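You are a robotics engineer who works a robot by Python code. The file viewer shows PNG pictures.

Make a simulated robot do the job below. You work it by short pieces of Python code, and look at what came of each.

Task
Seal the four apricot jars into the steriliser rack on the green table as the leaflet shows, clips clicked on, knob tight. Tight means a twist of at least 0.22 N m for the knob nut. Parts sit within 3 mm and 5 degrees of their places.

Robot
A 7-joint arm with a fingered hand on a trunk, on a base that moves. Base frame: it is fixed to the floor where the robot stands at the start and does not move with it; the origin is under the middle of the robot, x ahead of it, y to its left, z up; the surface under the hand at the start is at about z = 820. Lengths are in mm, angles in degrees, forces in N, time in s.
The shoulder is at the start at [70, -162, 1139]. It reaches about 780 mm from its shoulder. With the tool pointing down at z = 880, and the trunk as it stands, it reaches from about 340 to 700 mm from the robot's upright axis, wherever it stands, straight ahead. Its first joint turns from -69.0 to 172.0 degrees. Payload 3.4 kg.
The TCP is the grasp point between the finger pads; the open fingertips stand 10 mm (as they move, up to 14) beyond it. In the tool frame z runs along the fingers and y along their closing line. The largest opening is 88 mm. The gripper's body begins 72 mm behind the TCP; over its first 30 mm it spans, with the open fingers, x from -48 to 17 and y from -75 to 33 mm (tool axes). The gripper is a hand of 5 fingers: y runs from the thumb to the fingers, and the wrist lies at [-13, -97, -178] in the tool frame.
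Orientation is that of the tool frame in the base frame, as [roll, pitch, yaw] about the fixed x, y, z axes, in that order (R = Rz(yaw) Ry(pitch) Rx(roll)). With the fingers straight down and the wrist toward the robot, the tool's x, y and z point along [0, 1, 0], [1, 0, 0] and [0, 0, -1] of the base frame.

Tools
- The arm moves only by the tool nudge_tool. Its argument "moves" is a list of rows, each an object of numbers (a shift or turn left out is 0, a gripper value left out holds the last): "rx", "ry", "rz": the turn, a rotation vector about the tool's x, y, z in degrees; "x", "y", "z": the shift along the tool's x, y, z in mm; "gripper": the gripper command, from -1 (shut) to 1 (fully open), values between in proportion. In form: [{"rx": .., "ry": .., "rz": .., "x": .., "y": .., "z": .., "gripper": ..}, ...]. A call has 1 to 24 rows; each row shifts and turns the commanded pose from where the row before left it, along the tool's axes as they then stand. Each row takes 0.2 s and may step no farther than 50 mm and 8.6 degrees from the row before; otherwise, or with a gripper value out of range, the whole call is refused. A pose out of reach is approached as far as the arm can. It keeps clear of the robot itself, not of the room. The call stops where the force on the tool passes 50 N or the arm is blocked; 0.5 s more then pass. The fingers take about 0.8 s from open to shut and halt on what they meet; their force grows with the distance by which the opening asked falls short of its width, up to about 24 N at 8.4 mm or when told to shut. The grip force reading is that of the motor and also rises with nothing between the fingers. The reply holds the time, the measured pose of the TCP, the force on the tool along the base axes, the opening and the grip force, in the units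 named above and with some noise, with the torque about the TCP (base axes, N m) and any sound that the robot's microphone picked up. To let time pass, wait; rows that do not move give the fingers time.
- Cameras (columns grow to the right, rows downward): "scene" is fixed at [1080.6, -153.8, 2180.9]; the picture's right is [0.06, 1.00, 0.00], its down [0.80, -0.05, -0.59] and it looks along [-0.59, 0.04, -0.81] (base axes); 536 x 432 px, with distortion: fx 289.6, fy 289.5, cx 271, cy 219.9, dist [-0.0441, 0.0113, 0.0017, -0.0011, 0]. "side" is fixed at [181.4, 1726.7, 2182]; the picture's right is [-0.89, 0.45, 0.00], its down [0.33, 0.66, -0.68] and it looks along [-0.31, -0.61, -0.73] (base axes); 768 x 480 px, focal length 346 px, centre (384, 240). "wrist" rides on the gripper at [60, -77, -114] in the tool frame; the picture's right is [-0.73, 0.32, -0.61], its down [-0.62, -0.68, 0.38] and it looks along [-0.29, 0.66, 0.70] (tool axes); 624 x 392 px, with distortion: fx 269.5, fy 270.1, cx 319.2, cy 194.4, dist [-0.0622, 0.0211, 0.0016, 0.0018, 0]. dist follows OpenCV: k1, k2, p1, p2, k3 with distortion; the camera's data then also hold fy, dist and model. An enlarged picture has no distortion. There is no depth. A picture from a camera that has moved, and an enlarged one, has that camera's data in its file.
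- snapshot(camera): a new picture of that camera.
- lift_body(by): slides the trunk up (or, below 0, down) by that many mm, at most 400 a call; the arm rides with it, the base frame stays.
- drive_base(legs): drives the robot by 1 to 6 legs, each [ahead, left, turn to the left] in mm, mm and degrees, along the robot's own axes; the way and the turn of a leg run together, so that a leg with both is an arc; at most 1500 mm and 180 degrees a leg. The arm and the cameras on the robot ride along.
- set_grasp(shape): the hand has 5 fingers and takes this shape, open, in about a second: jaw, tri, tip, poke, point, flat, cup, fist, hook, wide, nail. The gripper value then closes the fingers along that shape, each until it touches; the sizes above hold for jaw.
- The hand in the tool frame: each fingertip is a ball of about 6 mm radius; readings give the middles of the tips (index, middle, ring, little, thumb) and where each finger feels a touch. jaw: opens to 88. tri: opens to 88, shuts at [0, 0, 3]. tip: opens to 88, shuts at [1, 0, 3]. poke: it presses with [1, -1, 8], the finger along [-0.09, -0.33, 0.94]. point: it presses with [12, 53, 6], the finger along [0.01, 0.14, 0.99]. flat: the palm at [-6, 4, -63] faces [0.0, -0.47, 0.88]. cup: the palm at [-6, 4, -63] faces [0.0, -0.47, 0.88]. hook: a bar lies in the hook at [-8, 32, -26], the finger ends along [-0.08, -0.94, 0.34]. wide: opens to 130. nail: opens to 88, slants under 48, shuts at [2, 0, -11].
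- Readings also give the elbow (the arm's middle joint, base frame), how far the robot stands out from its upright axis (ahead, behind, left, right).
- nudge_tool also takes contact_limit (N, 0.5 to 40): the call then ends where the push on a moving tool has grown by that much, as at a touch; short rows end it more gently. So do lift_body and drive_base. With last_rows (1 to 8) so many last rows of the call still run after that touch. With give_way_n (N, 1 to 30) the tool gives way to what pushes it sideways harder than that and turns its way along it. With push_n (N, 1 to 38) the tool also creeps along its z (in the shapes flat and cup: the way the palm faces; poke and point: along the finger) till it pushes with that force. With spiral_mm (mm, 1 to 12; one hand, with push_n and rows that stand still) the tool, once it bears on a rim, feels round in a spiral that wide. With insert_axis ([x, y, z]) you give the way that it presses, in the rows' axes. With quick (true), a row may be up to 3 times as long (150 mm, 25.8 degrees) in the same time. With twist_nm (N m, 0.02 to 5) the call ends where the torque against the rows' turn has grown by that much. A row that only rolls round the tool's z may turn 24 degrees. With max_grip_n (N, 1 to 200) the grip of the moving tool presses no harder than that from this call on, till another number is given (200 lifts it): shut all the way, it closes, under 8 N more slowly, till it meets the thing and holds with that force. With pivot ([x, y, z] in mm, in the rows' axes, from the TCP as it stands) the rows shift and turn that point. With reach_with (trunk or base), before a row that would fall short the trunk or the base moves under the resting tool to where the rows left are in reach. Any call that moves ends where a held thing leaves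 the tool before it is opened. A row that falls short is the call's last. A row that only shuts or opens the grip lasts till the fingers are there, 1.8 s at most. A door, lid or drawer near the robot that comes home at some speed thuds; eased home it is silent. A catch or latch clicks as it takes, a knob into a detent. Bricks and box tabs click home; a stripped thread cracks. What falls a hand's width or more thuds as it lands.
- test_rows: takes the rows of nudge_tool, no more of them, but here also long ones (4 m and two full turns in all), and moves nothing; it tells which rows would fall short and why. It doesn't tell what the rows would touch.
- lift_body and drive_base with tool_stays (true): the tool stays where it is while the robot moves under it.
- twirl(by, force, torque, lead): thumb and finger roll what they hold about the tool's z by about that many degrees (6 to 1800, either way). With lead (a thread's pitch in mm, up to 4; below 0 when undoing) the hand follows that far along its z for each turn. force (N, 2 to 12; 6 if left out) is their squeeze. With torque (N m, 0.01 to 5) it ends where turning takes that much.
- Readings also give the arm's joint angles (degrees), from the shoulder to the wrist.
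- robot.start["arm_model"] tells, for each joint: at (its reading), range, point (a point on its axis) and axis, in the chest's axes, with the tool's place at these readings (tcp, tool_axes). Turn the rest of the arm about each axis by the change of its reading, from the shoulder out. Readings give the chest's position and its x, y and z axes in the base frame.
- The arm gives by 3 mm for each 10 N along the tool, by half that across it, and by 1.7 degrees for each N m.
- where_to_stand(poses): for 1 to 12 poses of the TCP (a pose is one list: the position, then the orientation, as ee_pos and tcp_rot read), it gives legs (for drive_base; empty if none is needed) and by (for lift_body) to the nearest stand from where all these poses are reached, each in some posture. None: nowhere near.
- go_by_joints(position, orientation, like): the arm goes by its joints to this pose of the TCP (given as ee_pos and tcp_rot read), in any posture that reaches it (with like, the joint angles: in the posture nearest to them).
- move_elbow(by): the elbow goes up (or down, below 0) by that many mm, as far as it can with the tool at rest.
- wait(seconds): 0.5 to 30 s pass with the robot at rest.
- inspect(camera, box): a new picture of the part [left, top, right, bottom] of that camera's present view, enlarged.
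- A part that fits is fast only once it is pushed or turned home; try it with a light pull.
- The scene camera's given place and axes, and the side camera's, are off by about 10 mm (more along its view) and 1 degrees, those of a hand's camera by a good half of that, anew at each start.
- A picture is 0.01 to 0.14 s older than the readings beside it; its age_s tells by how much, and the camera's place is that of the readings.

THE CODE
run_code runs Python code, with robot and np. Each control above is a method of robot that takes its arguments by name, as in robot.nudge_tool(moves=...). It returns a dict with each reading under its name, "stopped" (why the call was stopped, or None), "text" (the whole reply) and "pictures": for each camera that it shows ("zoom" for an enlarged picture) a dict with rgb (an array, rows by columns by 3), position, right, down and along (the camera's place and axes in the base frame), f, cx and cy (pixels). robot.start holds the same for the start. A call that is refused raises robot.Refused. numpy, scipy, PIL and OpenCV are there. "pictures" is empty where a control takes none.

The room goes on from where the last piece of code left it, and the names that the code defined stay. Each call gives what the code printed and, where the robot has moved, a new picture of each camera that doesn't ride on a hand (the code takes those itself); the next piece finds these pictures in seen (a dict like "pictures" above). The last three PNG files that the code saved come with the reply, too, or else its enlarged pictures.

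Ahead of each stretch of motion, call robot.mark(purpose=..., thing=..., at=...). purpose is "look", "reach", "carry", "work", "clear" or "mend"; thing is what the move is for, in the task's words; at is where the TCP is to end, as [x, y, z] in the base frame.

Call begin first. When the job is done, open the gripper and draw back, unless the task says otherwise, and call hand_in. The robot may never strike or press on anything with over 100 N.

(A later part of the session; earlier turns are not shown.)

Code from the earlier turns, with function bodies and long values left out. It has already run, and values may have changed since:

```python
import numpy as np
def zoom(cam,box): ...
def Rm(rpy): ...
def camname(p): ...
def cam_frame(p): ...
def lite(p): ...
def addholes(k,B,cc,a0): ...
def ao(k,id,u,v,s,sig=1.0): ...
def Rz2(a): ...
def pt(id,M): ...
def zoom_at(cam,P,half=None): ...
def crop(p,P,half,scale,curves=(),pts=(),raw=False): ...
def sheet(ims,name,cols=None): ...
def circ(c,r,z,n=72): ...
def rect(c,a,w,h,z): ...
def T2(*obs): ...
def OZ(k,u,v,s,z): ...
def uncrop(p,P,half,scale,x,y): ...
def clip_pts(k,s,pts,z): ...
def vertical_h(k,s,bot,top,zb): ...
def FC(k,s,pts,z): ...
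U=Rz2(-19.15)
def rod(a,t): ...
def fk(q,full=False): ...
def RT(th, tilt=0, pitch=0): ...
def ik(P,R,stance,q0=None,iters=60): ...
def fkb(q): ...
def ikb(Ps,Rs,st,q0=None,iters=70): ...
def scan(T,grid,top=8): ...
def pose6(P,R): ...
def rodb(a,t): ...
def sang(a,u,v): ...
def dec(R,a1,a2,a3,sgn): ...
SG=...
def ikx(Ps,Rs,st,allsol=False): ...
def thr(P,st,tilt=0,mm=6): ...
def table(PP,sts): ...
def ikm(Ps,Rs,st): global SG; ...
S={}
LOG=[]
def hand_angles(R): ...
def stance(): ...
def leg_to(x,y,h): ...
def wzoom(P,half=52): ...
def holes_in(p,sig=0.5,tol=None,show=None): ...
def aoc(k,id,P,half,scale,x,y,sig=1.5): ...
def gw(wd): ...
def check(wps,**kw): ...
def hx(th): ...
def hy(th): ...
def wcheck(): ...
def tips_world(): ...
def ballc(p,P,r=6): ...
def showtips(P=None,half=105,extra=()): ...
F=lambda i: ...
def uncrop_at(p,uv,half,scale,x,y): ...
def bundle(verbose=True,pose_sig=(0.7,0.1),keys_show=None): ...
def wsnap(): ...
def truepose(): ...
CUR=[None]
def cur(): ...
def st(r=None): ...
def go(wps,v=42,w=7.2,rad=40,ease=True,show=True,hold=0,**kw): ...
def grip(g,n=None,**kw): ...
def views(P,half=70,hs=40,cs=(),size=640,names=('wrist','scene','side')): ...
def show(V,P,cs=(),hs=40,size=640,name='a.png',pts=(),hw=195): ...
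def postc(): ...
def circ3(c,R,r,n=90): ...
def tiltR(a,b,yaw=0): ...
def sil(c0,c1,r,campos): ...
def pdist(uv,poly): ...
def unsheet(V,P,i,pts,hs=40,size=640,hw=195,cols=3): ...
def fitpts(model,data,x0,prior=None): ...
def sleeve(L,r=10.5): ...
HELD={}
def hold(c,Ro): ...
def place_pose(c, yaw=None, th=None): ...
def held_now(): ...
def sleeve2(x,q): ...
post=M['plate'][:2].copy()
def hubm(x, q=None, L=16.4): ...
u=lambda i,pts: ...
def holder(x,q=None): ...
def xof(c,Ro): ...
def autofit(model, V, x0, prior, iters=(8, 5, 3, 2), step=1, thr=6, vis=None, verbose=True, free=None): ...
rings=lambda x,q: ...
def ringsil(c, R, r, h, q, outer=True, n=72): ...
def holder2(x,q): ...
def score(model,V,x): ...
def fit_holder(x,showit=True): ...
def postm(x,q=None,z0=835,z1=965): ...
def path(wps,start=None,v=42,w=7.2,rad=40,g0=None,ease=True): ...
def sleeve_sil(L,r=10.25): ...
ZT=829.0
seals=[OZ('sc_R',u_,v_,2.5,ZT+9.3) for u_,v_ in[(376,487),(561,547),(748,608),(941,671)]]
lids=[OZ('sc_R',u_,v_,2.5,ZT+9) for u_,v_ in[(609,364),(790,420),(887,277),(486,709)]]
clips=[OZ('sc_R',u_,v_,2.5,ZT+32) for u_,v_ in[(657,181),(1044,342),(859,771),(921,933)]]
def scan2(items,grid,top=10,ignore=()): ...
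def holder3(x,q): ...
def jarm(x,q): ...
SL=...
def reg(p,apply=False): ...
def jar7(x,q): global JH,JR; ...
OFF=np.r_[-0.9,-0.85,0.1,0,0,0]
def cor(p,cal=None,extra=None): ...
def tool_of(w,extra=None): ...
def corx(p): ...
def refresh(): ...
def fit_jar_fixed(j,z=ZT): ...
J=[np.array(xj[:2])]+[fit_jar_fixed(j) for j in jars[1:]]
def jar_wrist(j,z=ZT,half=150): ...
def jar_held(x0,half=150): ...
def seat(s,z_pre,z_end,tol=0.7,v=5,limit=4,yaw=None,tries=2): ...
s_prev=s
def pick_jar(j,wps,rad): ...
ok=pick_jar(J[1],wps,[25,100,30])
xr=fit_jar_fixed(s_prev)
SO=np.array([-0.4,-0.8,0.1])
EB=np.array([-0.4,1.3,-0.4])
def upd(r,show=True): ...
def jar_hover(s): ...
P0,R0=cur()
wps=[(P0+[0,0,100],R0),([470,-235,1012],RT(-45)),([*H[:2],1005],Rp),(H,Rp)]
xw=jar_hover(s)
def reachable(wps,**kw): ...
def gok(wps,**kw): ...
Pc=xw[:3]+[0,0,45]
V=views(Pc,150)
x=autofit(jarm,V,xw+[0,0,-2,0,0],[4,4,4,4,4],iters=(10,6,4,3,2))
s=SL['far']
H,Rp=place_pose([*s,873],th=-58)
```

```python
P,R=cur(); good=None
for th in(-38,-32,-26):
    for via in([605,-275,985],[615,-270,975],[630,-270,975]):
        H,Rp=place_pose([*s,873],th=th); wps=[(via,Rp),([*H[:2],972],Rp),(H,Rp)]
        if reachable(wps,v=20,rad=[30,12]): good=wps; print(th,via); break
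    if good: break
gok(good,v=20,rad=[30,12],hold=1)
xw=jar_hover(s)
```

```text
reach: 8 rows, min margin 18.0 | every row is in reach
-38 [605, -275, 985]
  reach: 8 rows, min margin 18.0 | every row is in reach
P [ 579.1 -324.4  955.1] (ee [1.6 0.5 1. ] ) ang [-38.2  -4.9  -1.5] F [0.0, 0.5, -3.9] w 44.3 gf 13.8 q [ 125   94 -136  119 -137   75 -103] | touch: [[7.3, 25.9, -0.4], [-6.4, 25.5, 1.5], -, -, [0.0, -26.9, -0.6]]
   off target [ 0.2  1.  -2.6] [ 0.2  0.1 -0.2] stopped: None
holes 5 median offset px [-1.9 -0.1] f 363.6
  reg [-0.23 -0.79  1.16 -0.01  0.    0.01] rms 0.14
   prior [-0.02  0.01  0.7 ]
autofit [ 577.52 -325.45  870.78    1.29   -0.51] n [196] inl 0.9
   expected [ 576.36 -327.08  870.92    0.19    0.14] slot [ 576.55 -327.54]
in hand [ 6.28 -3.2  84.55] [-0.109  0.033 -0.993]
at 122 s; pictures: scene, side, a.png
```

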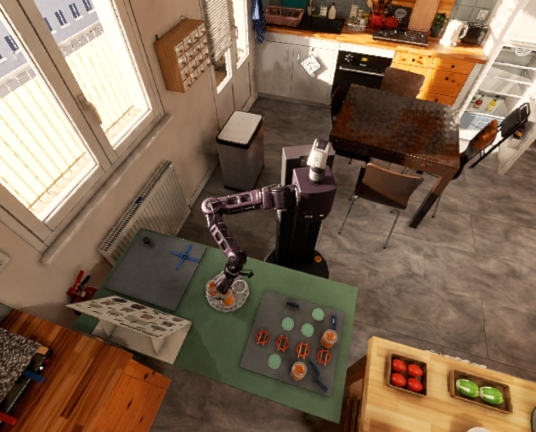

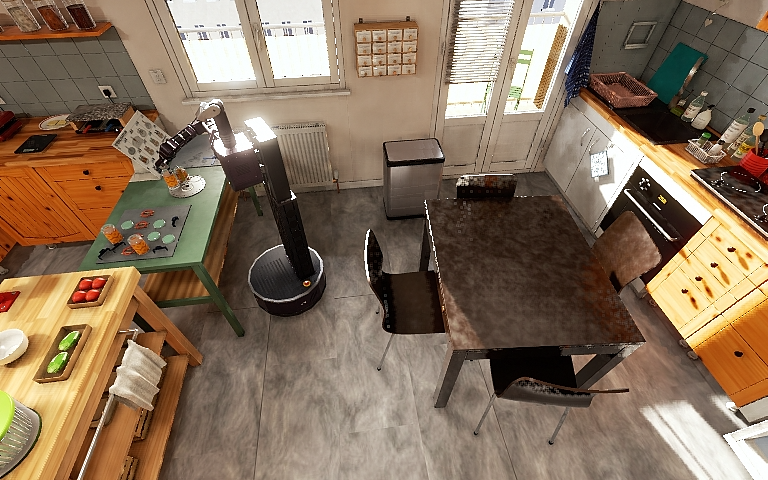

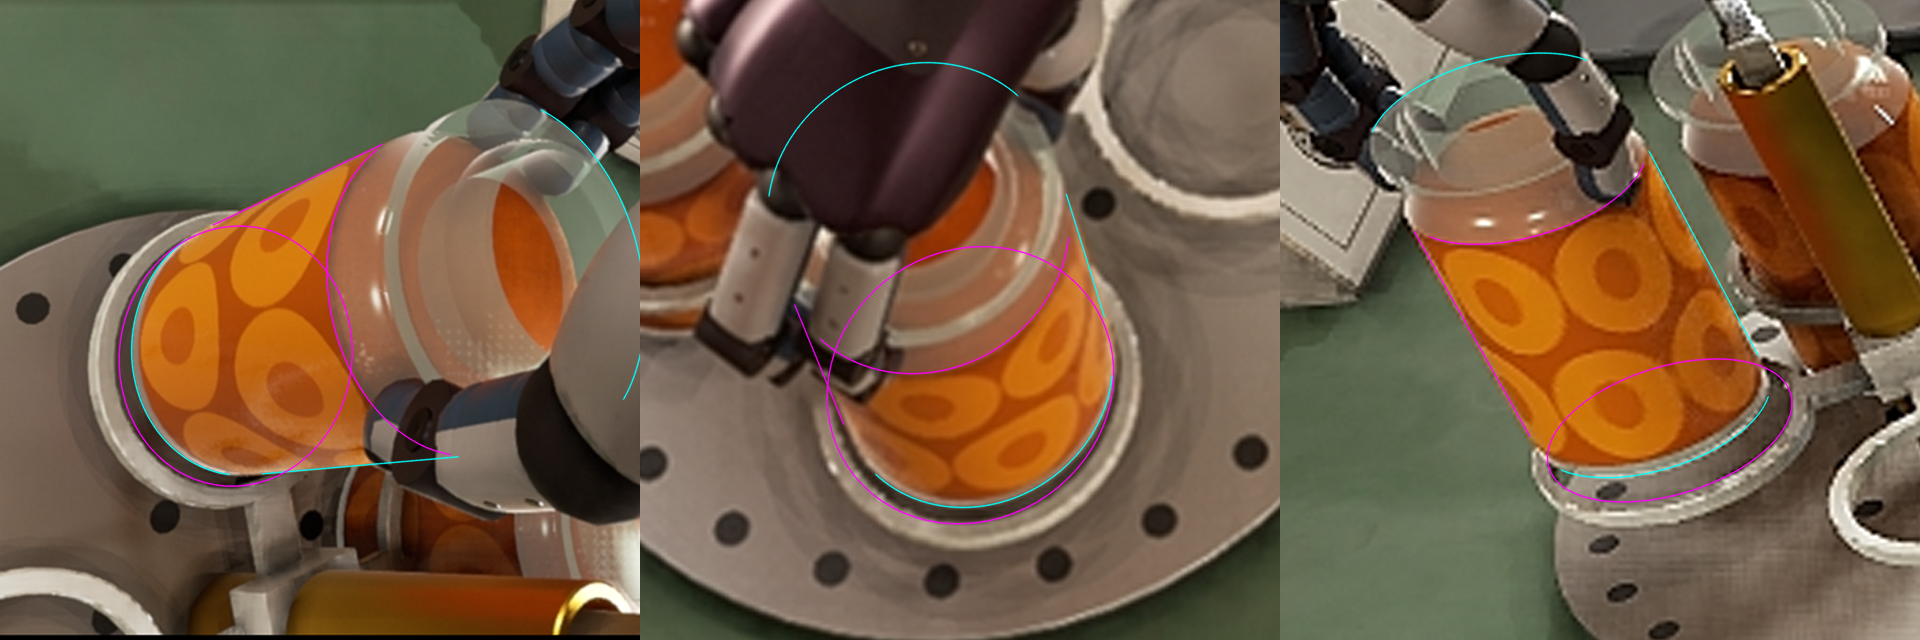

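```python
def rereg(s,quiet=False):
    z=wzoom(np.r_[(post+s)/2,829],220); o=OFF.copy(); e=reg(z)
    if e is not None and np.linalg.norm(e[:3]-o[:3])<2.5: OFF[:]=e; refresh()
def seat_jar(s):
    go([place_pose([*s,866.5])],v=4,w=2,hold=1,show=False); rereg(s)
    xw,w=jar_held(xof(*held_now())[:5]); hold(xw[:3],tiltR(*xw[3:5])); e=xw[:2]-s; print('  err',e.round(2))
    k=0.4 if np.linalg.norm(e)<1.2 else 0.7
    t=xw[:2]-k*e
    go([place_pose([*t,864.5]),place_pose([*t,825])],v=5,w=2,rad=1,contact_limit=4.5)
    c,Ro=held_now(); print('  end',xof(c,Ro).round(2))
    Pc=np.r_[s,880]; V=views(Pc,150); x=autofit(jarm,V[1:],[*s,max(829.3,c[2]-1),0,0],[2,2,1.5,2,2],iters=(8,5,3,2)); print('  slot',s.round(2))
    show(V,Pc,lambda z:list(jarm(x,cor(z)).values())+[circ(s,30.4,863.4)],hs=75); return x
x=seat_jar(s)
```

```text
holes 6 median offset px [-2.  -1.7] f 363.7
  reg [-0.74 -1.05 -0.1  -0.01  0.   -0.03] rms 2.04
autofit [ 575.84 -327.53  867.26   -0.25   -0.16] n [193] inl 0.95
in hand [ 6.11 -3.21 84.53] [-0.107  0.033 -0.994]
  err [-0.71  0.01]
P [ 580.  -324.6  914. ] (ee [ 1.4  0.6 -0. ] ) ang [-38.2  -5.9  -1.9] F [0.8, -0.3, -1.8] w 43.1 gf 14.2 q [ 118   90 -141  117 -143   69  -94] | touch: [[6.7, 25.7, 0.5], [-6.8, 25.6, 2.5], -, -, [1.2, -27.9, -1.1]] | stopped in row 10: the force on the tool changed by as much as was asked; the commanded pose now lies on the row's line, as far along as the tool got
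   off target [1.6 0.8 4.3] [ 0.2 -0.2 -0. ] stopped: stopped in row 10: the force on the tool changed by as much as was asked; the commanded pose now lies on the row's line, as far along as the tool got
  end [ 578.07 -326.39  829.27    0.21   -0.21   -0.  ]
autofit [ 577.22 -326.77  829.04    0.19    0.07] n [193, 228] inl 0.7
  slot [ 576.55 -327.54]
at 125 s; pictures: scene, side, a.png
```

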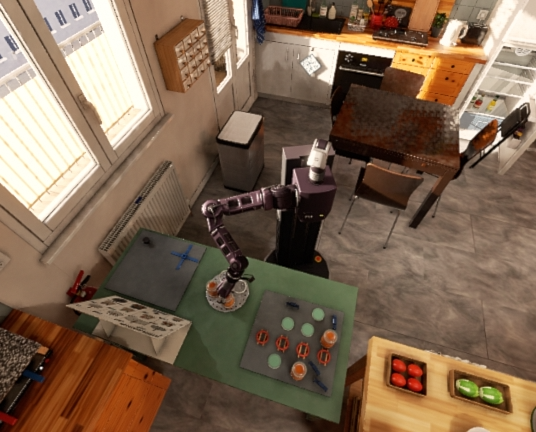

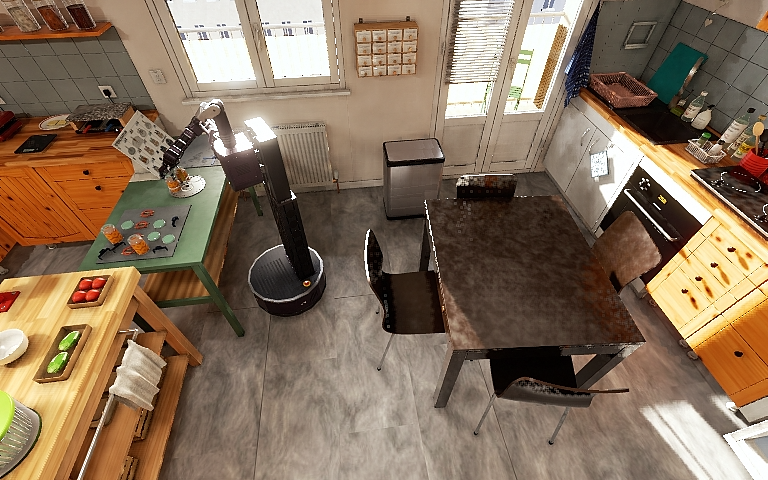

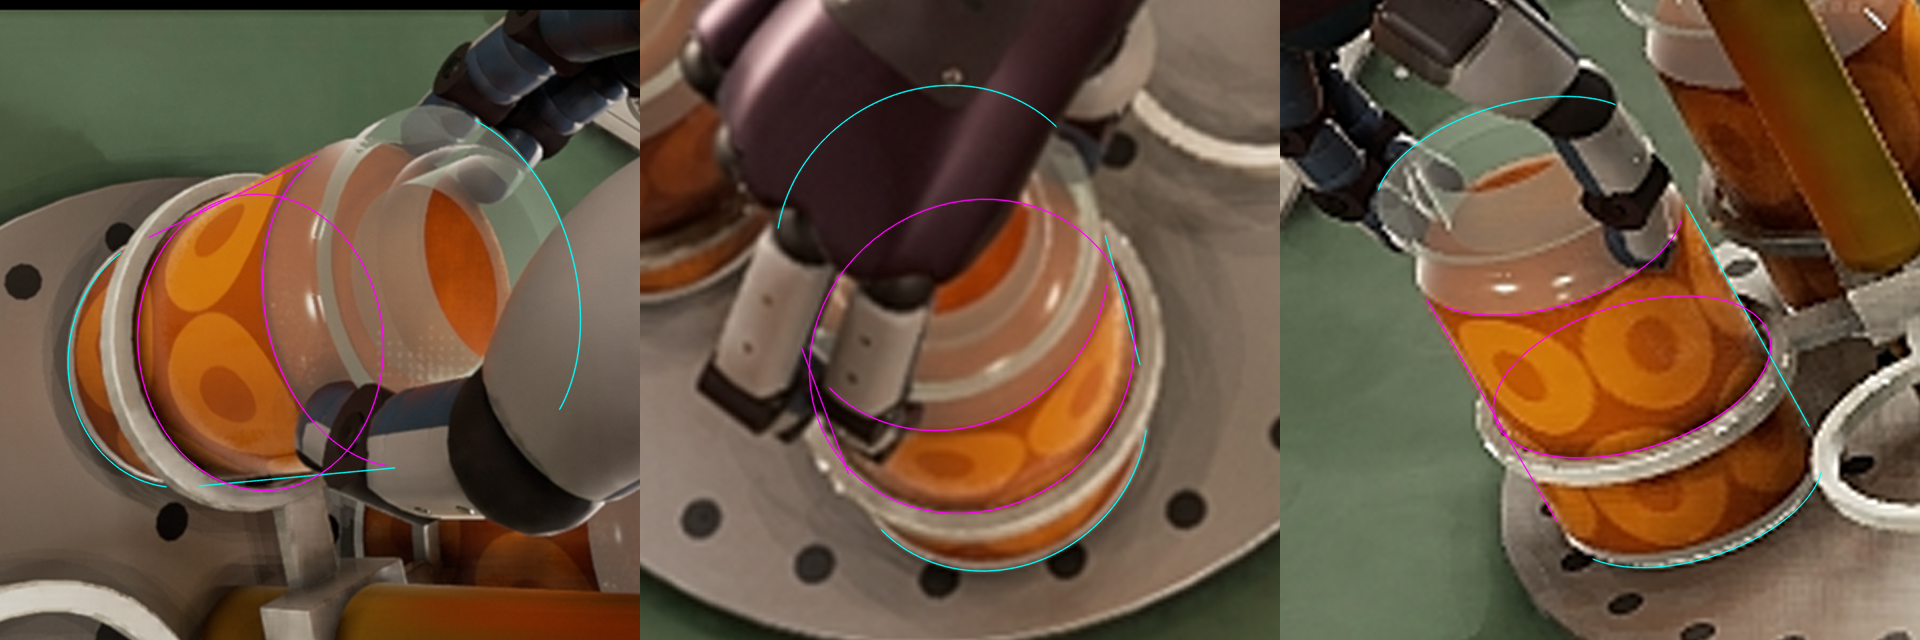

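```python
def ikm(Ps,Rs,st):
    global SG
    s0=SG; q1,m1=ikx(Ps,Rs,st,True); SG=(-s0[0],s0[1]); q2,m2=ikx(Ps,Rs,st,True); SG=s0
    q=np.concatenate([q1,q2],1); m=np.concatenate([m1,m2],1)
    m=np.where((q[...,2]<-55)&(q[...,0]>45)&(q[...,4]<10)&(q[...,6]<60),m,-99); b=m.argmax(1); i=np.arange(len(Ps)); return q[i,b],None,m[i,b]
PSI=np.radians(np.arange(0,360,1.5))
PB=[('j2',[*J[2],914]),('j3',[*J[3],914])]+[('s%d'%i,p) for i,p in enumerate(seals)]+[('l%d'%i,p) for i,p in enumerate(lids)]+[('c%d'%i,p) for i,p in enumerate(clips)]+[(n,[*p,925]) for n,p in SL.items()]+[(n+'+',[*p,1000]) for n,p in SL.items()]+[('mid',[600,-200,1000]),('mid2',[480,-240,1025])]
def table(PP,sts):
    print(' '*6,*['%-19s'%str(s).replace(' ','') for s in sts])
    for n,P,*t in PP: print('%-6s'%n,*['%-19s'%thr(P,(*(U@s[:2]),s[2],s[3]),*t,**{'mm':4}) for s in sts])
TH=np.arange(-150,61,5.)
table(PB,[(105,130,6,1193),(95,275,17,1193),(95,275,5,1193),(95,340,10,1193),(95,340,20,1193),(95,275,17,1250),(95,340,10,1140)])
```

```text
(105,130,6,1193)    (95,275,17,1193)    (95,275,5,1193)     (95,340,10,1193)    (95,340,20,1193)    (95,275,17,1250)    (95,340,10,1140)   
j2     -                   -60..5              -25..-5             -55..0              -70..0              -45..0              -65..0             
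j3     -50..40             -70..40             -75..35             -75..35             -60..35             -85..40             -65..35            
s0     -100..20            -120..0             -110..0             -115..-10           -120..-40 -25..-10  -110..0             -115..-10          
s1     -80..25             -110..10            -100..10            -115..5             -120..5             -105..10            -100..5            
s2     -50..25             -100..20            -85..20             -105..15            -110..15            -90..20             -95..15            
s3     -                   -80..25             -60..25             -85..20             -95..25             -65..25             -85..20            
l0     -90..40             -85..25             -110..25            -105..15            -80..-50 -40..15    -140..-25 10..30    -65..15            
l1     -80..45             -90..35             -100..35            -95..30             -75..30             -120..40            -70..30            
l2     -75..60             -30..-5 5..55       -100..55            -35..-15 0..45      -30..-25 25..45     -150..-20 35..60    -25..45            
l3     -25..0              -70..-5             -45..-5             -60..-15            -75..-10            -50..-10            -75..-10           
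c0     -95..-95 -85..60    -30..-30 0..35      -40..35             -45..25             -50..30             -150..-130 -45..-40 35..40 -35..25            
c1     -60..55             -75..60             -80..55             -80..55             -30..50             -95..60             -60..50            
c2     -                   -60..15             -35..10             -65..10             -80..10             -45..10             -70..10            
c3     -                   -                   -                   -                   -                   -                   -                  
far    -50..5              -105..-25           -85..-20            -105..-35           -125..-35           -115..-25           -95..-35           
left   -45..15             -105..-15 60..60    -85..-10            -110..-25           -130..-30 40..50    -115..-15 35..60    -100..-25          
near   -70..0              -130..-30 35..50    -105..-25           -130..-40           -150..-45           -150..-30 30..50    -120..-40          
right  -75..-10            -125..-40           -105..-35           -125..-45           -130..-50           -150..-40           -115..-45          
far+   -45..0              -90..-25            -75..-20            -95..-35            -110..-40           -100..-25           -85..-35           
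left+  -40..10             -95..-20            -75..-15            -95..-30            -115..-30           -100..-20           -90..-30           
near+  -65..-5             -115..-35           -95..-30            -115..-40           -135..-45           -130..-35 35..50    -110..-45          
right+ -65..-10            -110..-40           -90..-35            -110..-45           -125..-50           -120..-40           -100..-50          
mid    -30..-5 10..20      -65..-5             -50..0              -70..-10            -85..-15            -70..0              -65..-15           
mid2   5..15               -90..-40            -75..-15            -95..-25            -110..-75           -95..-15            -90..-25
at 125 s; pictures: none, as the robot has not moved
```

```python
P,R=cur(); s_prev=s
robot.mark(purpose='clear',thing='apricot jar',at=[*P[:2].round(0),975])
grip(gw(74),200)
GH=85.0
def pick_jar(j,wps,rad,th):
    Rg=RT(th); G=np.r_[j,ZT+GH]; robot.mark(purpose='reach',thing='apricot jar',at=G.round(0).tolist())
    gok(wps+[(G+[0,0,55],Rg,1.0),(G+[0,0,10],Rg)],v=38,rad=rad+[25])
    xw,w=jar_wrist(j); print('jar in tool',(cur()[1].T@(xw-cur()[0])).round(1))
    G=np.r_[xw[:2],xw[2]+GH]; go([(G,Rg)],v=6,show=False)
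    xw,w=jar_wrist(xw); print('jar in tool',(cur()[1].T@(xw-cur()[0])).round(1))
    grip(-1,12)
    xw,w=jar_held([*xw,0,0]); hold(xw[:3],tiltR(*xw[3:5]))
    V=[w]+views(G,names=('scene','side')); show(V,G-[0,0,28],lambda z:list(jarm(xw,cor(z)).values()),hs=75,size=480,name='b.png')
    return S['grasp_force']>8 and 38<S['gripper_width']<58
ok=pick_jar(J[3],[(np.r_[P[:2],962],R),([650,-260,975],RT(-28))],[18,60],5); print(ok)
xr=fit_jar_fixed(s_prev); print('placed',xr.round(2),(xr-s_prev).round(2))
```

```text
P [ 579.9 -324.6  913.6] (ee [ 1.4  0.6 -0. ] ) ang [-38.1  -5.9  -1.9] F [0.2, -0.4, -0.9] w 75.1 gf 0.0 q [ 118   90 -141  116 -143   68  -94] | mean force: [0.12, -0.01, -0.29]
   tips [[8.0, 42.4, 2.3], [-7.4, 42.9, 3.2], [-0.1, -44.4, 3.0]]
  reach: 19 rows, min margin 9.0 | every row is in reach
P [774.2 125.  922.1] (ee [2.1 1.1 0.2] ) ang [ 5.  -0.3  0.2] F [0.6, 0.5, -0.7] w 87.0 gf 0.0 q [  91   17 -113   73 -121   53 -104] | 
   off target [ 0.6 -0.1 -1.9] [-0.3  0.1 -0. ] stopped: None
autofit [773.49 125.14 829.81] n [205] inl 0.97
jar in tool [ 0.7 -0.4 92.3]
autofit [773.03 124.83 829.53] n [198] inl 0.96
jar in tool [ 0.3  0.2 86.4]
P [773.  123.9 916.1] (ee [1.6 0.7 0.4] ) ang [ 4.9  0.3 -0.1] F [0.4, -0.4, 0.5] w 53.4 gf 12.3 q [  90   17 -113   73 -122   53 -104] | mean force: [-0.19, -0.01, -0.08] | touch: [[7.0, 32.1, -6.9], [-5.8, 28.6, 5.4], -, -, [0.8, -23.9, -2.7]]
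   tips [[7.0, 36.9, 4.9], [-8.0, 31.2, 3.6], [1.2, -27.4, 2.9]]
autofit [773.21 125.22 830.78  -0.3    1.69] n [198] inl 0.91
in hand [ 0.83  0.25 85.36] [ 0.008  0.031 -0.999]
True
autofit [ 576.68 -326.42] n [241, 239] inl 0.79
placed [ 576.68 -326.42] [0.14 1.12]
at 134 s; pictures: scene, side, b.png
```

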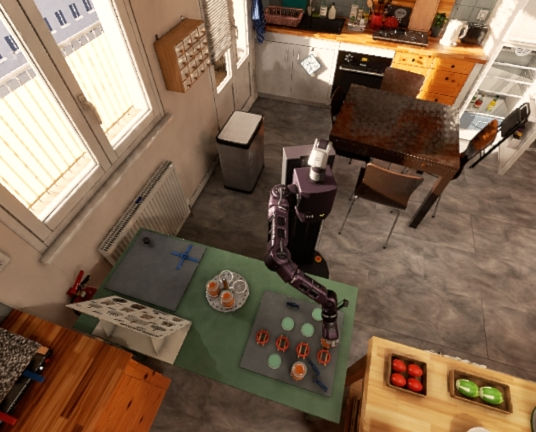

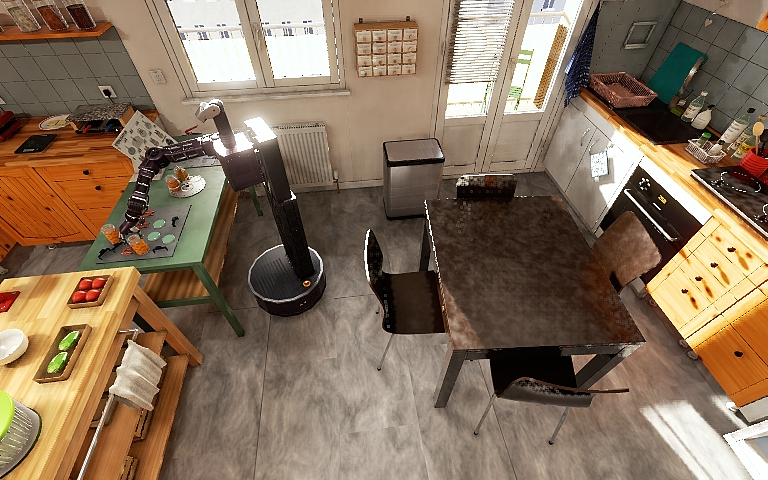

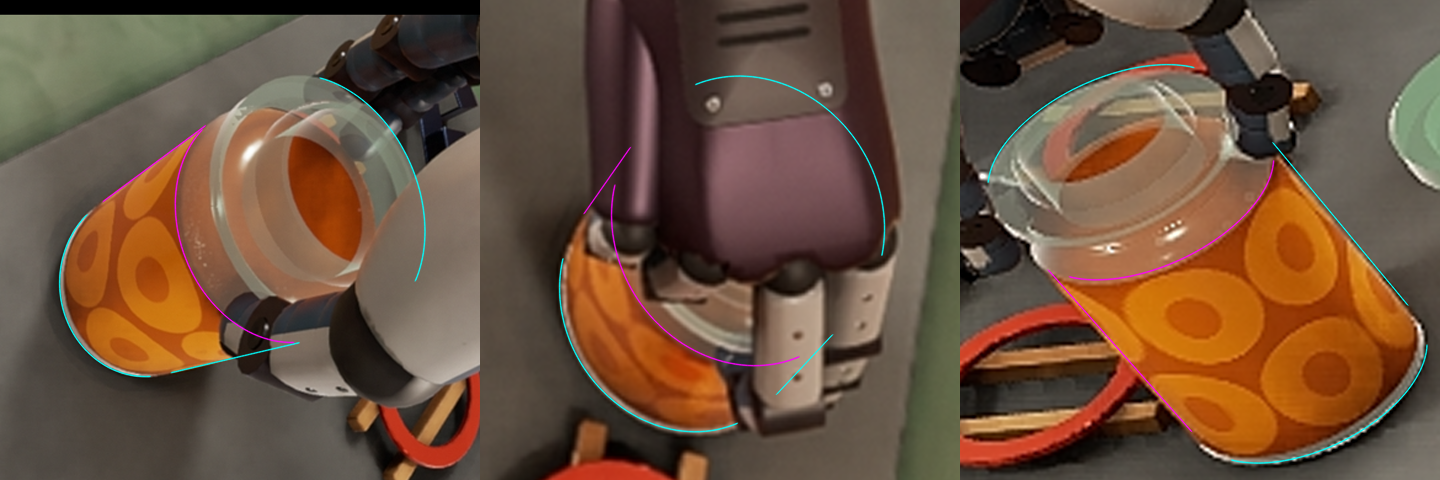

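```python
P0,R0=cur(); s=SL['left']
robot.mark(purpose='carry',thing='apricot jar',at=[*s.round(0),914])
gok([(P0+[-3,-3,42],R0)],v=12)
xw,w=jar_held(xof(*held_now())[:5]); hold(xw[:3],tiltR(*xw[3:5]))
assert HELD['c'][2]<90 and S['grasp_force']>8
H,Rp=place_pose([*s,873],th=4); print(hand_angles(Rp))
wps=[(np.r_[P0[:2]-[25,40],978],Rp),([540,-205,980],Rp),([*H[:2],978],Rp),(H,Rp)]
gok(wps,v=28,rad=[20,60,15],hold=1)
xw=jar_hover(s)
```

```text
reach: 5 rows, min margin 29.0 | every row is in reach
P [769.6 121.  958.1] (ee [1.3 1.7 0.5] ) ang [4.9 0.3 0.1] F [0.2, 0.5, -2.6] w 52.7 gf 11.9 q [  96   19 -113   78 -117   55 -105] | touch: [[7.7, 32.5, -3.2], [-6.1, 29.4, 3.1], -, -, [-0.4, -25.2, -3.1]]
   off target [-0.4  0.1 -0. ] [-0.   0.2  0. ] stopped: None
autofit [768.49 118.65 872.36  -2.62   2.42] n [194] inl 0.94
in hand [-2.63 -1.15 85.73] [ 0.046  0.044 -0.998]
[ 4.   2.7 -2.5]
  reach: 22 rows, min margin 9.0 | every row is in reach
P [ 506.2 -274.7  958.3] (ee [ 2.3 -0.   0.1] ) ang [ 4.1  2.6 -2.6] F [0.3, 1.2, -2.7] w 52.0 gf 11.7 q [ 109  118 -116  129 -113   50 -160] | touch: [[6.5, 31.7, -3.0], [-5.8, 28.7, 3.2], -, -, [-0.6, -23.9, -1.8]]
   off target [ 0.7 -0.5 -0.4] [-0.  -0.1  0.1] stopped: None
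holes 6 median offset px [1.  0.9] f 362.6
  reg [ 0.39 -0.56 -0.89 -0.01 -0.   -0.02] rms 0.55
   prior [ 0.16 -1.28 -0.14]
autofit [ 508.1  -277.18  871.61   -3.      0.64] n [189] inl 0.75
   expected [ 509.13 -272.54  871.82   -0.04   -0.09] slot [ 508.06 -272.67]
in hand [-7.18 -2.51 85.67] [ 0.097  0.061 -0.993]
at 141 s; pictures: scene, side, a.png
```

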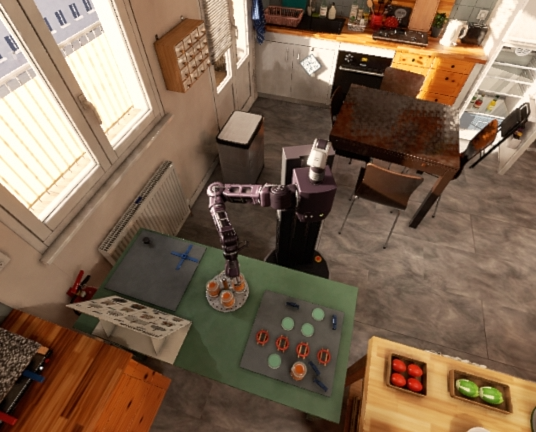

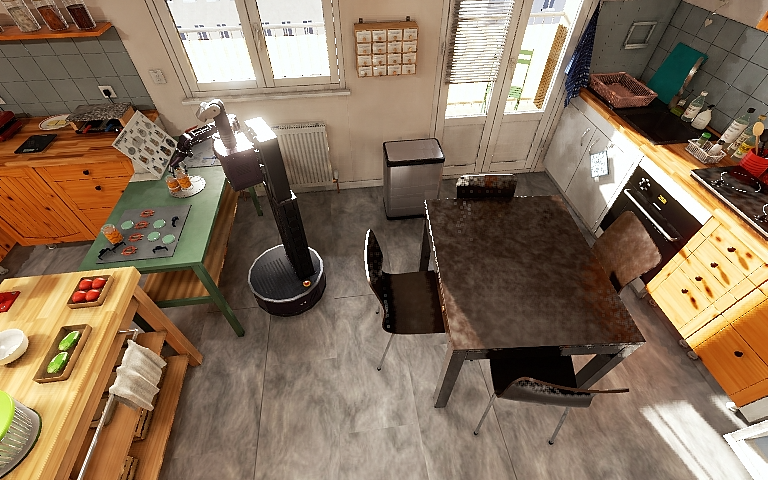

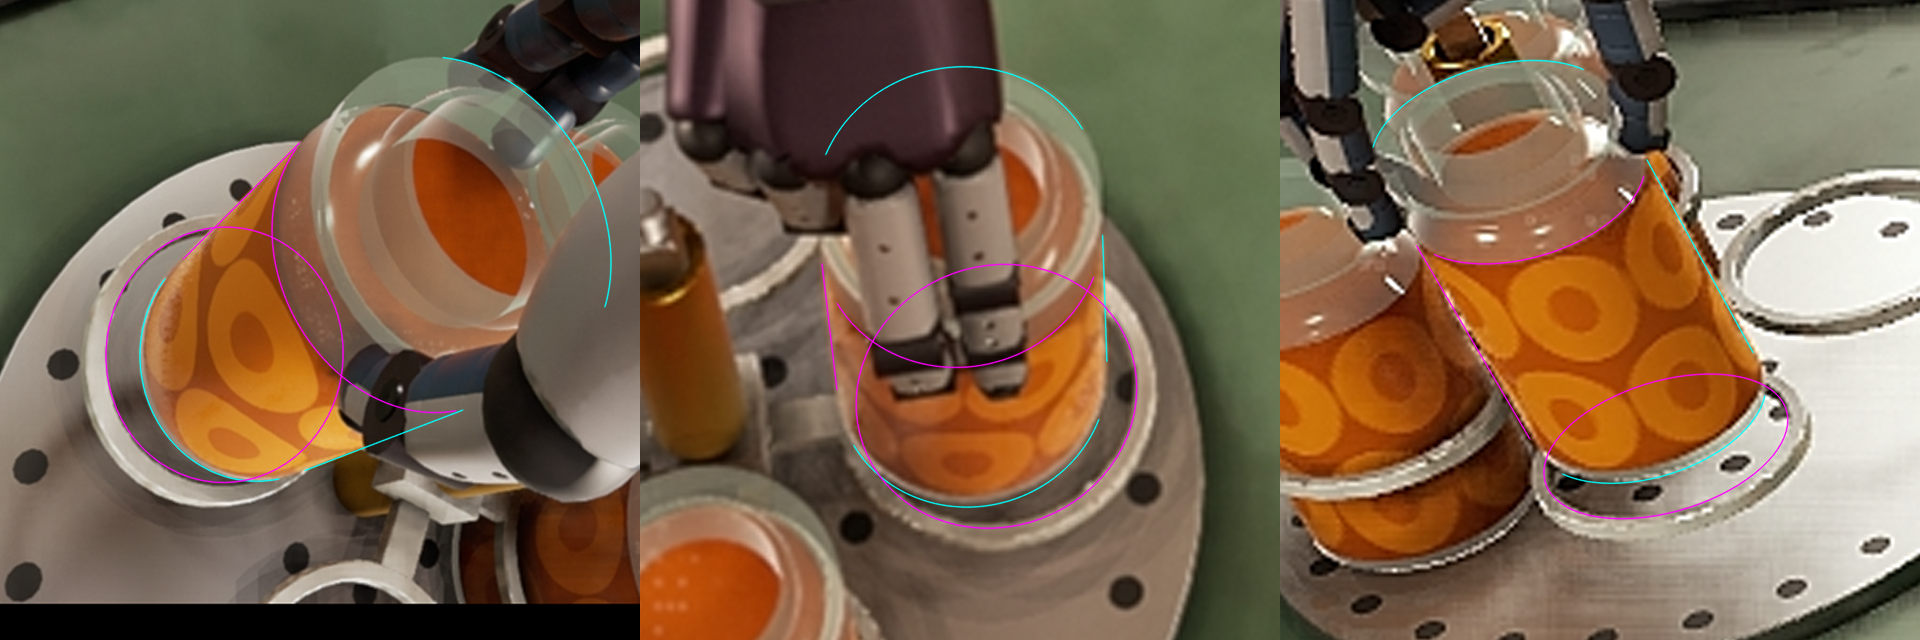

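```python
def hang_step(s,xw,z=866.5,th=None):
    P,R=cur(); Rn=RT(hand_angles(R)[0] if th is None else th,0,hand_angles(R)[2]); piv=np.array([0,0,1.])
    d=np.r_[s-xw[:2],z-xw[2]]; go([(P+R@piv+d-Rn@piv,Rn)],v=4,w=2,hold=1,show=False); rereg(s)
    xw,w=jar_held(xw+np.r_[d,0,0]); print('  err',(xw[:2]-s).round(2)); return xw
def hang_down(s,xw):
    P,R=cur(); up=tiltR(*xw[3:5])[:,2]; top=xw[:3]+85*up; e=xw[:2]-s
    A=P+np.r_[-.7*e,863-xw[2]]; B=P+np.r_[.8*(s-top[:2]),836-xw[2]]; C=B+[0,0,-11]
    go([(A,R),(B,R),(C,R)],v=5,rad=[1,3],contact_limit=4.5)
    Pc=np.r_[s,880]; V=views(Pc,150); x=autofit(jarm,V[1:],[*s,max(829.3,cur()[0][2]-87),0,0],[2,2,1.5,2,2],iters=(8,5,3,2)); print('  slot',s.round(2))
    show(V,Pc,lambda z:list(jarm(x,cor(z)).values())+[circ(s,30.4,863.4)],hs=75); return x
xw=hang_step(s,xw)
if np.linalg.norm(xw[:2]-s)<2.2: x=hang_down(s,xw)
```

```text
holes 7 median offset px [0.3 3.1] f 362.5
  reg [ 0.81  0.7  -0.65  0.   -0.01 -0.03] rms 1.28
autofit [ 507.53 -275.45  867.18   -5.1     0.6 ] n [191] inl 0.79
  err [-0.54 -2.78]
at 142 s; pictures: scene, side, 501_zoom.png, 504_zoom.png
```

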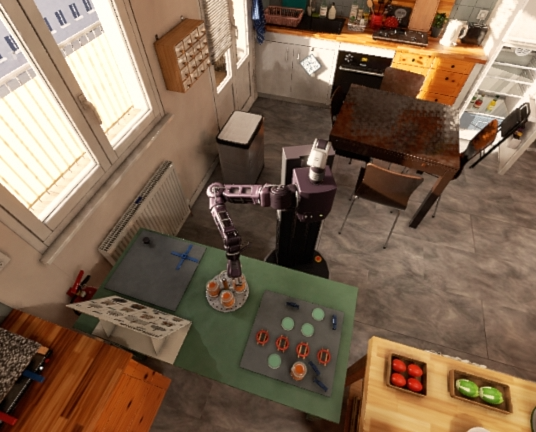

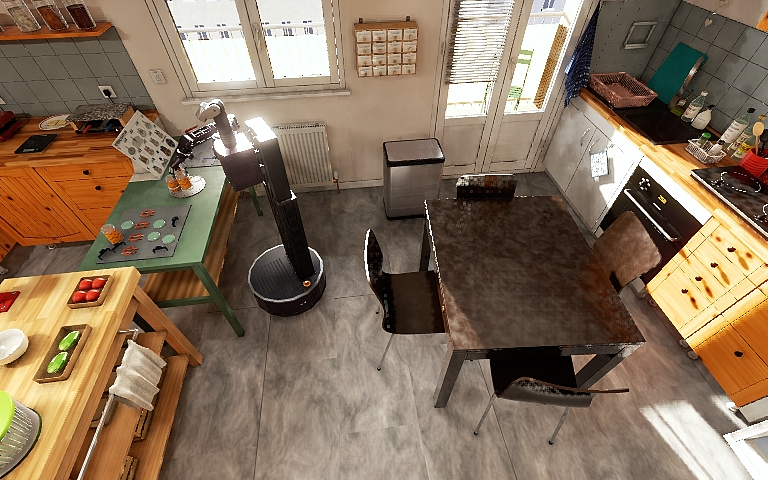

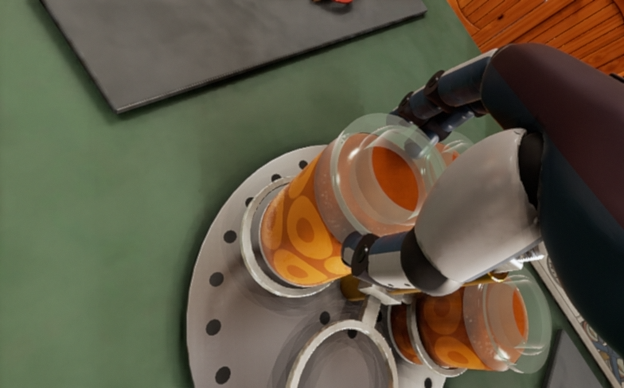

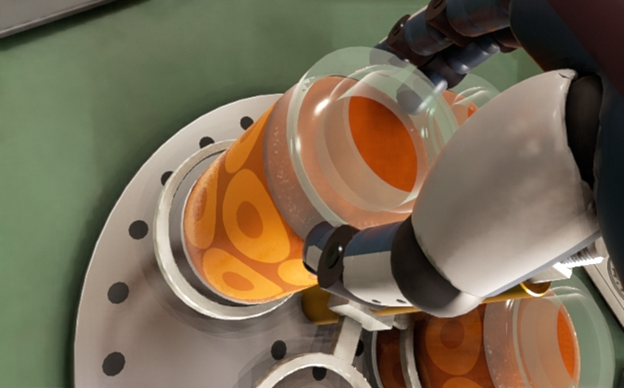

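```python
hold(xw[:3],tiltR(*xw[3:5])); P,R=cur(); a=hand_angles(R); Rn=RT(a[0],3.2,a[2]-0.5)
go([(np.r_[s+[0,-.5],866.5]-Rn@HELD['c'],Rn)],v=4,w=2,hold=1,show=False); rereg(s)
xw,w=jar_held(xof(*held_now())[:5]); print('  err',(xw[:2]-s).round(2))
if np.linalg.norm(xw[:2]-s)<2.2: x=hang_down(s,xw)
```

```text
in hand [-6.53 -2.55 85.73] [ 0.09   0.061 -0.994]
holes 4 median offset px [-0.1  0.1] f 362.5
  reg [-1.12 -0.62  0.09 -0.01  0.01  0.  ] rms 0.28
autofit [ 507.34 -274.42  866.94   -3.15    0.37] n [184] inl 0.85
  err [-0.72 -1.75]
P [ 504.7 -274.7  916.1] (ee [1.  0.8 1.1] ) ang [ 4.1  3.  -3.1] F [-0.2, -0.6, -2.4] w 53.0 gf 12.0 q [  96  113 -118  126 -121   35 -152] | touch: [[7.0, 31.1, -3.8], [-5.8, 28.6, 4.5], -, -, [-1.0, -25.1, -2.4]] | stopped in row 10: the force on the tool changed by as much as was asked; the commanded pose now lies on the row's line, as far along as the tool got
   off target [-0.9 -1.6  5. ] [ 0.1 -0.2 -0.1] stopped: stopped in row 10: the force on the tool changed by as much as was asked; the commanded pose now lies on the row's line, as far along as the tool got
autofit [ 507.76 -272.56  830.82   -1.01    0.31] n [207, 223] inl 0.67
  slot [ 508.06 -272.67]
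at 146 s; pictures: scene, side, a.png
```

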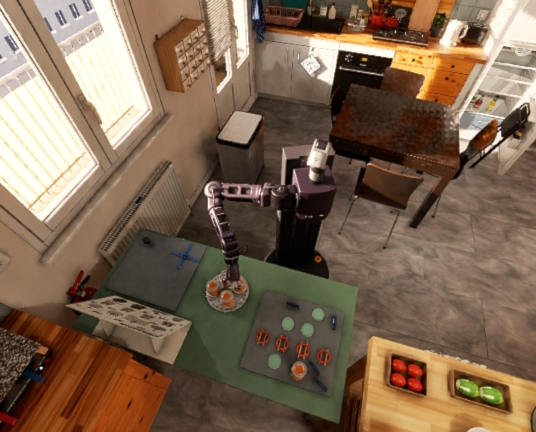

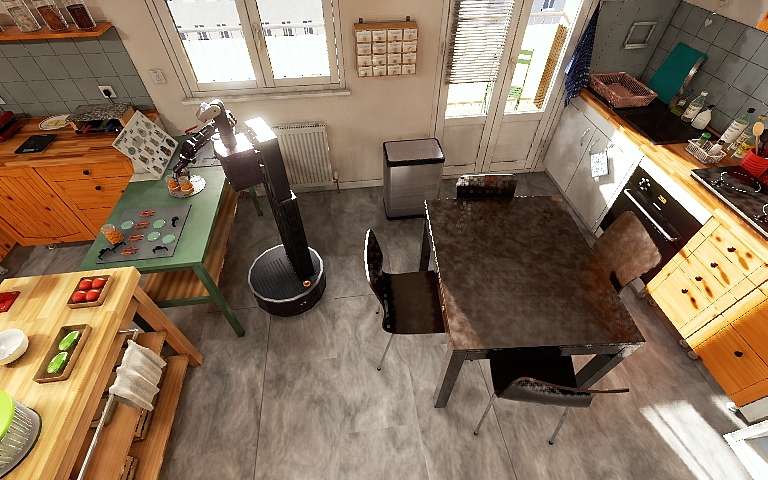

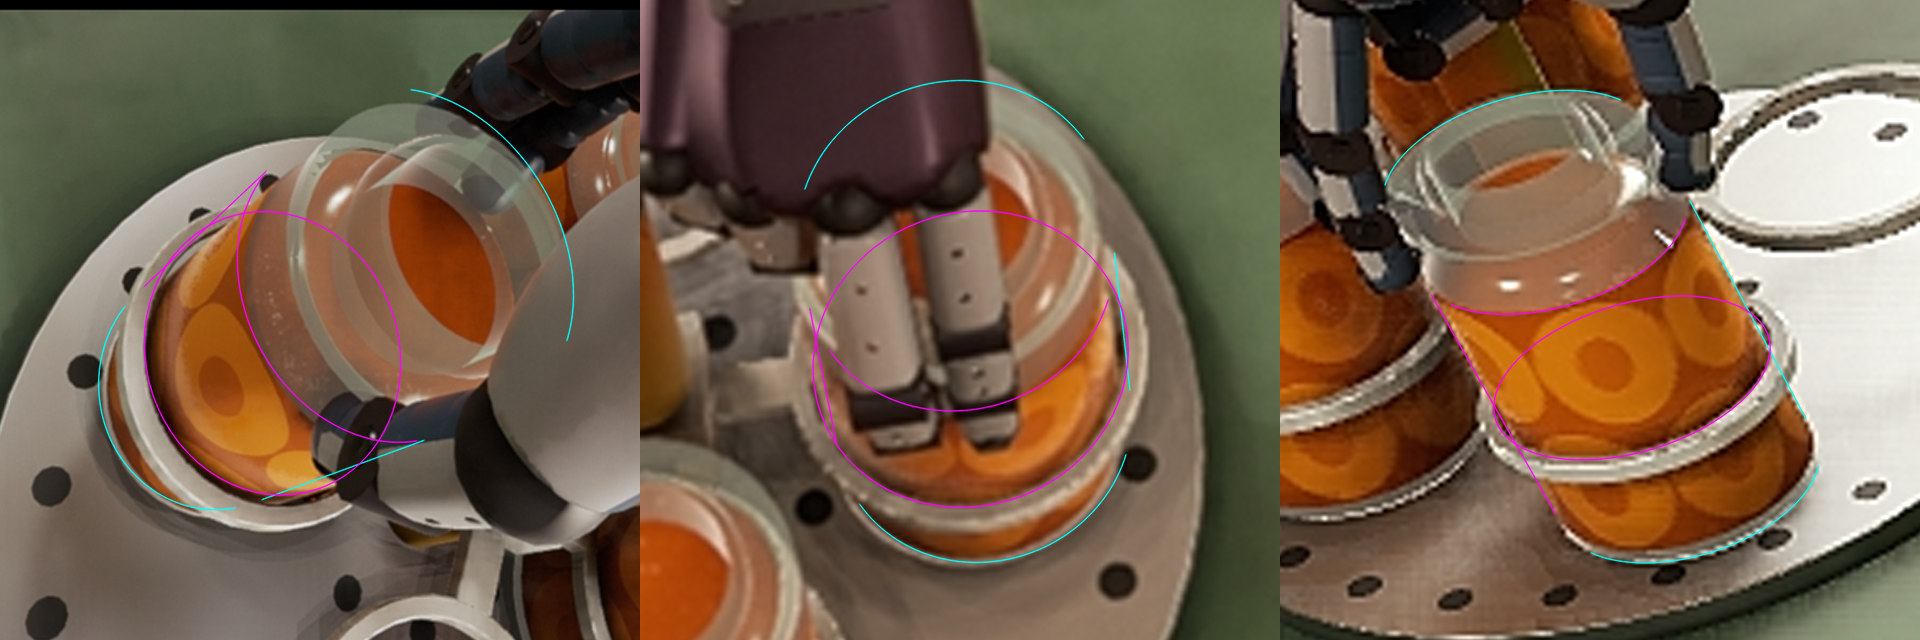

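```python
P,R=cur(); s_prev=s
robot.mark(purpose='clear',thing='apricot jar',at=[*(P[:2]+[8,22]).round(0),975])
grip(gw(76),200)
gok([(P+[0,1,32],RT(4)),(P+[10,25,58],RT(-8))],v=24,rad=12)
xr=fit_jar_fixed(s_prev); print('placed',xr.round(2),(xr-s_prev).round(2))
robot.mark(purpose='reach',thing='apricot jar',at=[*J[2].round(0),914])
bF=U@[93,300]
upd(robot.drive_base(legs=[leg_to(*bF,17)])); print(S['robot x, y, heading'],U.T@S['robot x, y, heading'][:2])
```

```text
P [ 504.4 -274.8  915.8] (ee [1.  0.8 1.1] ) ang [ 4.1  2.9 -3. ] F [0.2, -0.2, 0.3] w 79.0 gf 0.1 q [  96  113 -118  126 -121   35 -152] | mean force: [-0.08, 0.21, -0.41]
   tips [[7.0, 48.2, 3.2], [-6.6, 43.9, 3.9], [-0.5, -45.5, 2.8]]
  reach: 7 rows, min margin 8.0 | every row is in reach
P [ 515.2 -249.3  974.1] (ee [ 1.9  0.7 -0.4] ) ang [-8.3  0.2 -0.2] F [-0.6, -1.3, 0.1] w 76.9 gf 0.2 q [  98  109 -106  137 -126   60 -128] | 
   off target [0.5 0.4 0. ] [ 0.2 -0.2 -0.3] stopped: None
autofit [ 508.32 -273.55] n [210, 232] inl 0.71
placed [ 508.32 -273.55] [ 0.26 -0.88]
P [617.3  -5.  974.7] (ee [ 3.2  0.7 -0.2] ) ang [ 2.7  0.1 -0.1] F [-0.5, 0.7, 0.4] w 76.9 gf 0.1 q [  98  108 -106  137 -126   60 -128] | 
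[183.8, 252.4, 17.0] [ 90.83115837 298.72713414]
at 151 s; pictures: scene, side, 525_zoom.png, 526_zoom.png
```

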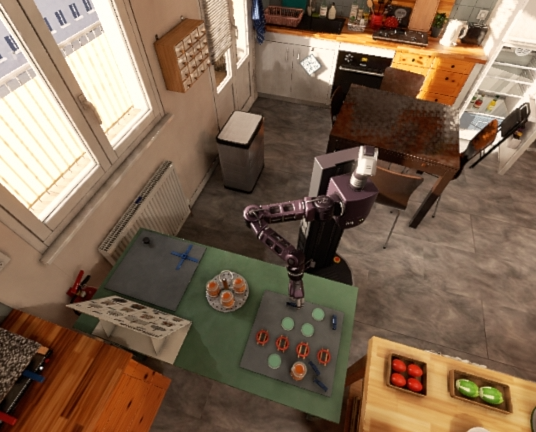

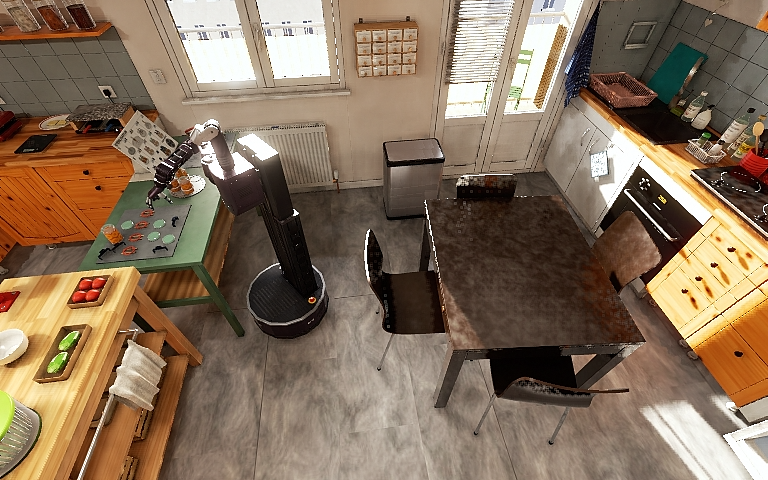

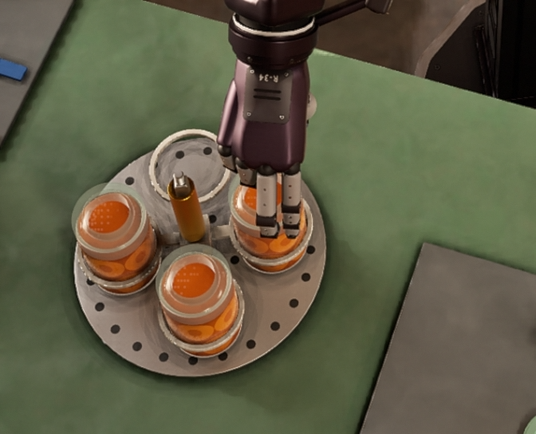

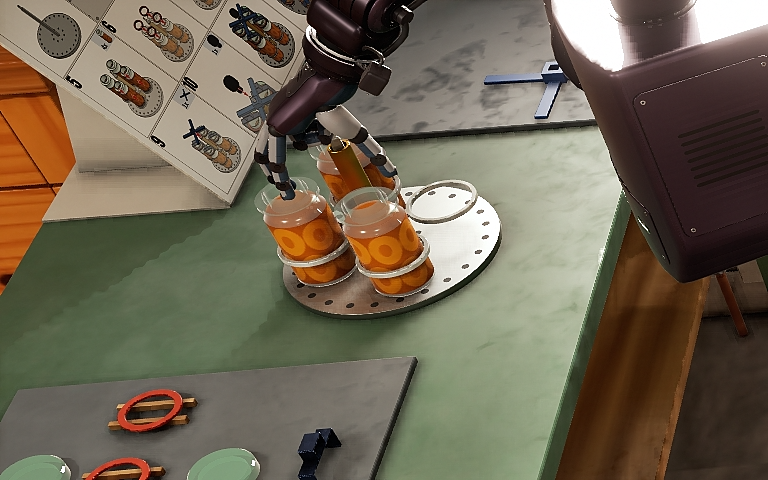

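```python
import inspect as _i
for c in ('scene','side'): seen[c]=robot.snapshot(camera=c)['pictures'][c]
z=zoom('scene',[150,120,400,320]); 
from PIL import Image
Image.fromarray(z['rgb']).save('a.png'); print(z['rgb'].shape)
print(cur()[0],hand_angles(cur()[1]),stance(),GH,J[2])
j=np.array(J[2][:2])
for th in (-20,-35,-45,-55):
    G=np.r_[j,ZT+77.2]
    print(th); reachable([(np.r_[760,-10,1000],RT(th/2)),(G+[0,0,60],RT(th),1.0),(G,RT(th))],v=38,rad=[40,25])
```

```text
(434, 536, 3)
[617.34164029  -5.03428534 974.68180304] [ 2.7  0.1 -0.1] (183.8, 252.4, 17.0, 1193.9) 85.0 [895.71588694 -20.25022211]
-20
  reach: 13 rows, min margin 9.0 | every row is in reach
-35
  reach: 13 rows, min margin 9.0 | every row is in reach
-45
  reach: 13 rows, min margin 9.0 | every row is in reach
-55
  reach: 14 rows, min margin -19.0 | every row is in reach
at 151 s; pictures: scene, side, a.png
```

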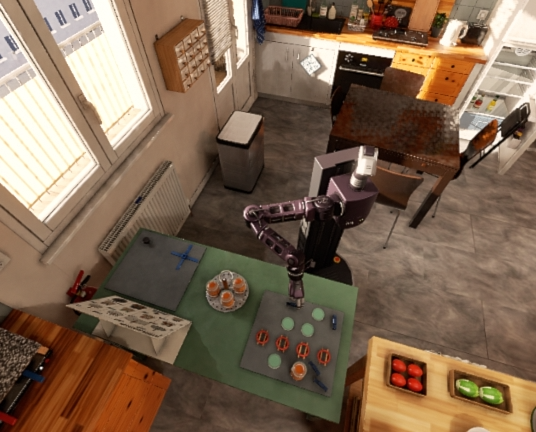

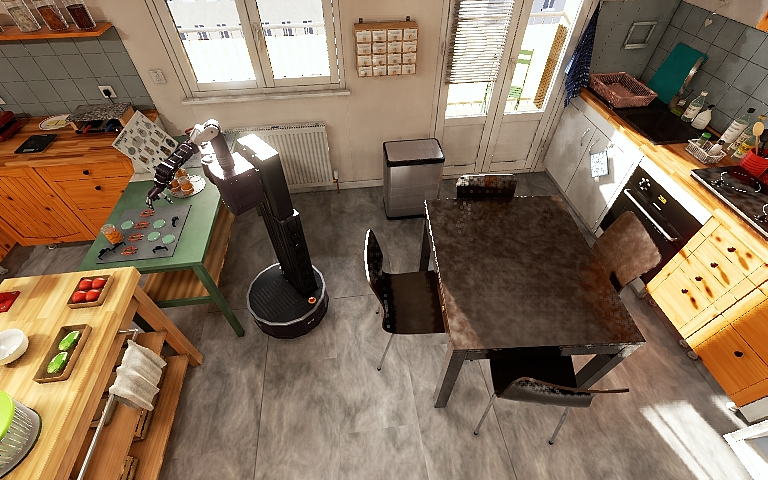

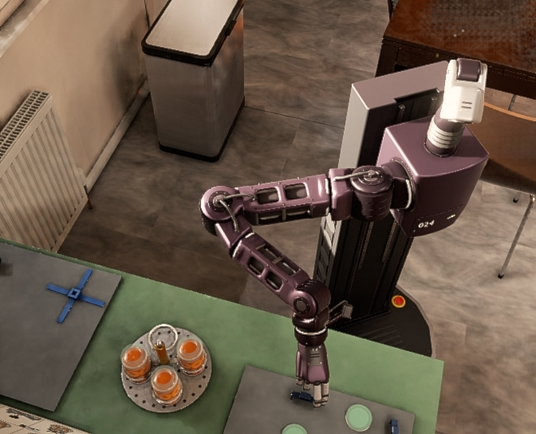

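```python
GH=77.2; j=np.array(J[2][:2]); th=-40; Rg=RT(th); G=np.r_[j,ZT+GH]
robot.mark(purpose='reach',thing='apricot jar',at=G.round(0).tolist())
gok([(np.r_[770,-12,990],RT(-22),1.0),(G+[0,0,60],Rg,1.0),(G+[0,0,12],Rg)],v=38,rad=[40,25])
xw,w=jar_wrist(j); print('jar in tool',(cur()[1].T@(xw-cur()[0])).round(1))
V=[w]+views(G,names=('scene','side')); show(V,G-[0,0,28],lambda z:list(jarm(xw,cor(z)).values()),hs=75,size=560,name='b.png')
```

```text
reach: 13 rows, min margin 9.0 | every row is in reach
P [895.3 -20.6 918.3] (ee [1.6 0.1 0.3] ) ang [-39.9  -0.1   0. ] F [0.4, 0.2, -0.6] w 82.1 gf 0.1 q [  85   51 -105   56 -120   59 -103] | 
   off target [-0.4 -0.3  0.1] [-0.   0.1  0.1] stopped: None
autofit [896.43 -19.71 829.72] n [221] inl 0.92
jar in tool [ 1.5  0.4 88.6]
at 155 s; pictures: scene, side, b.png
```

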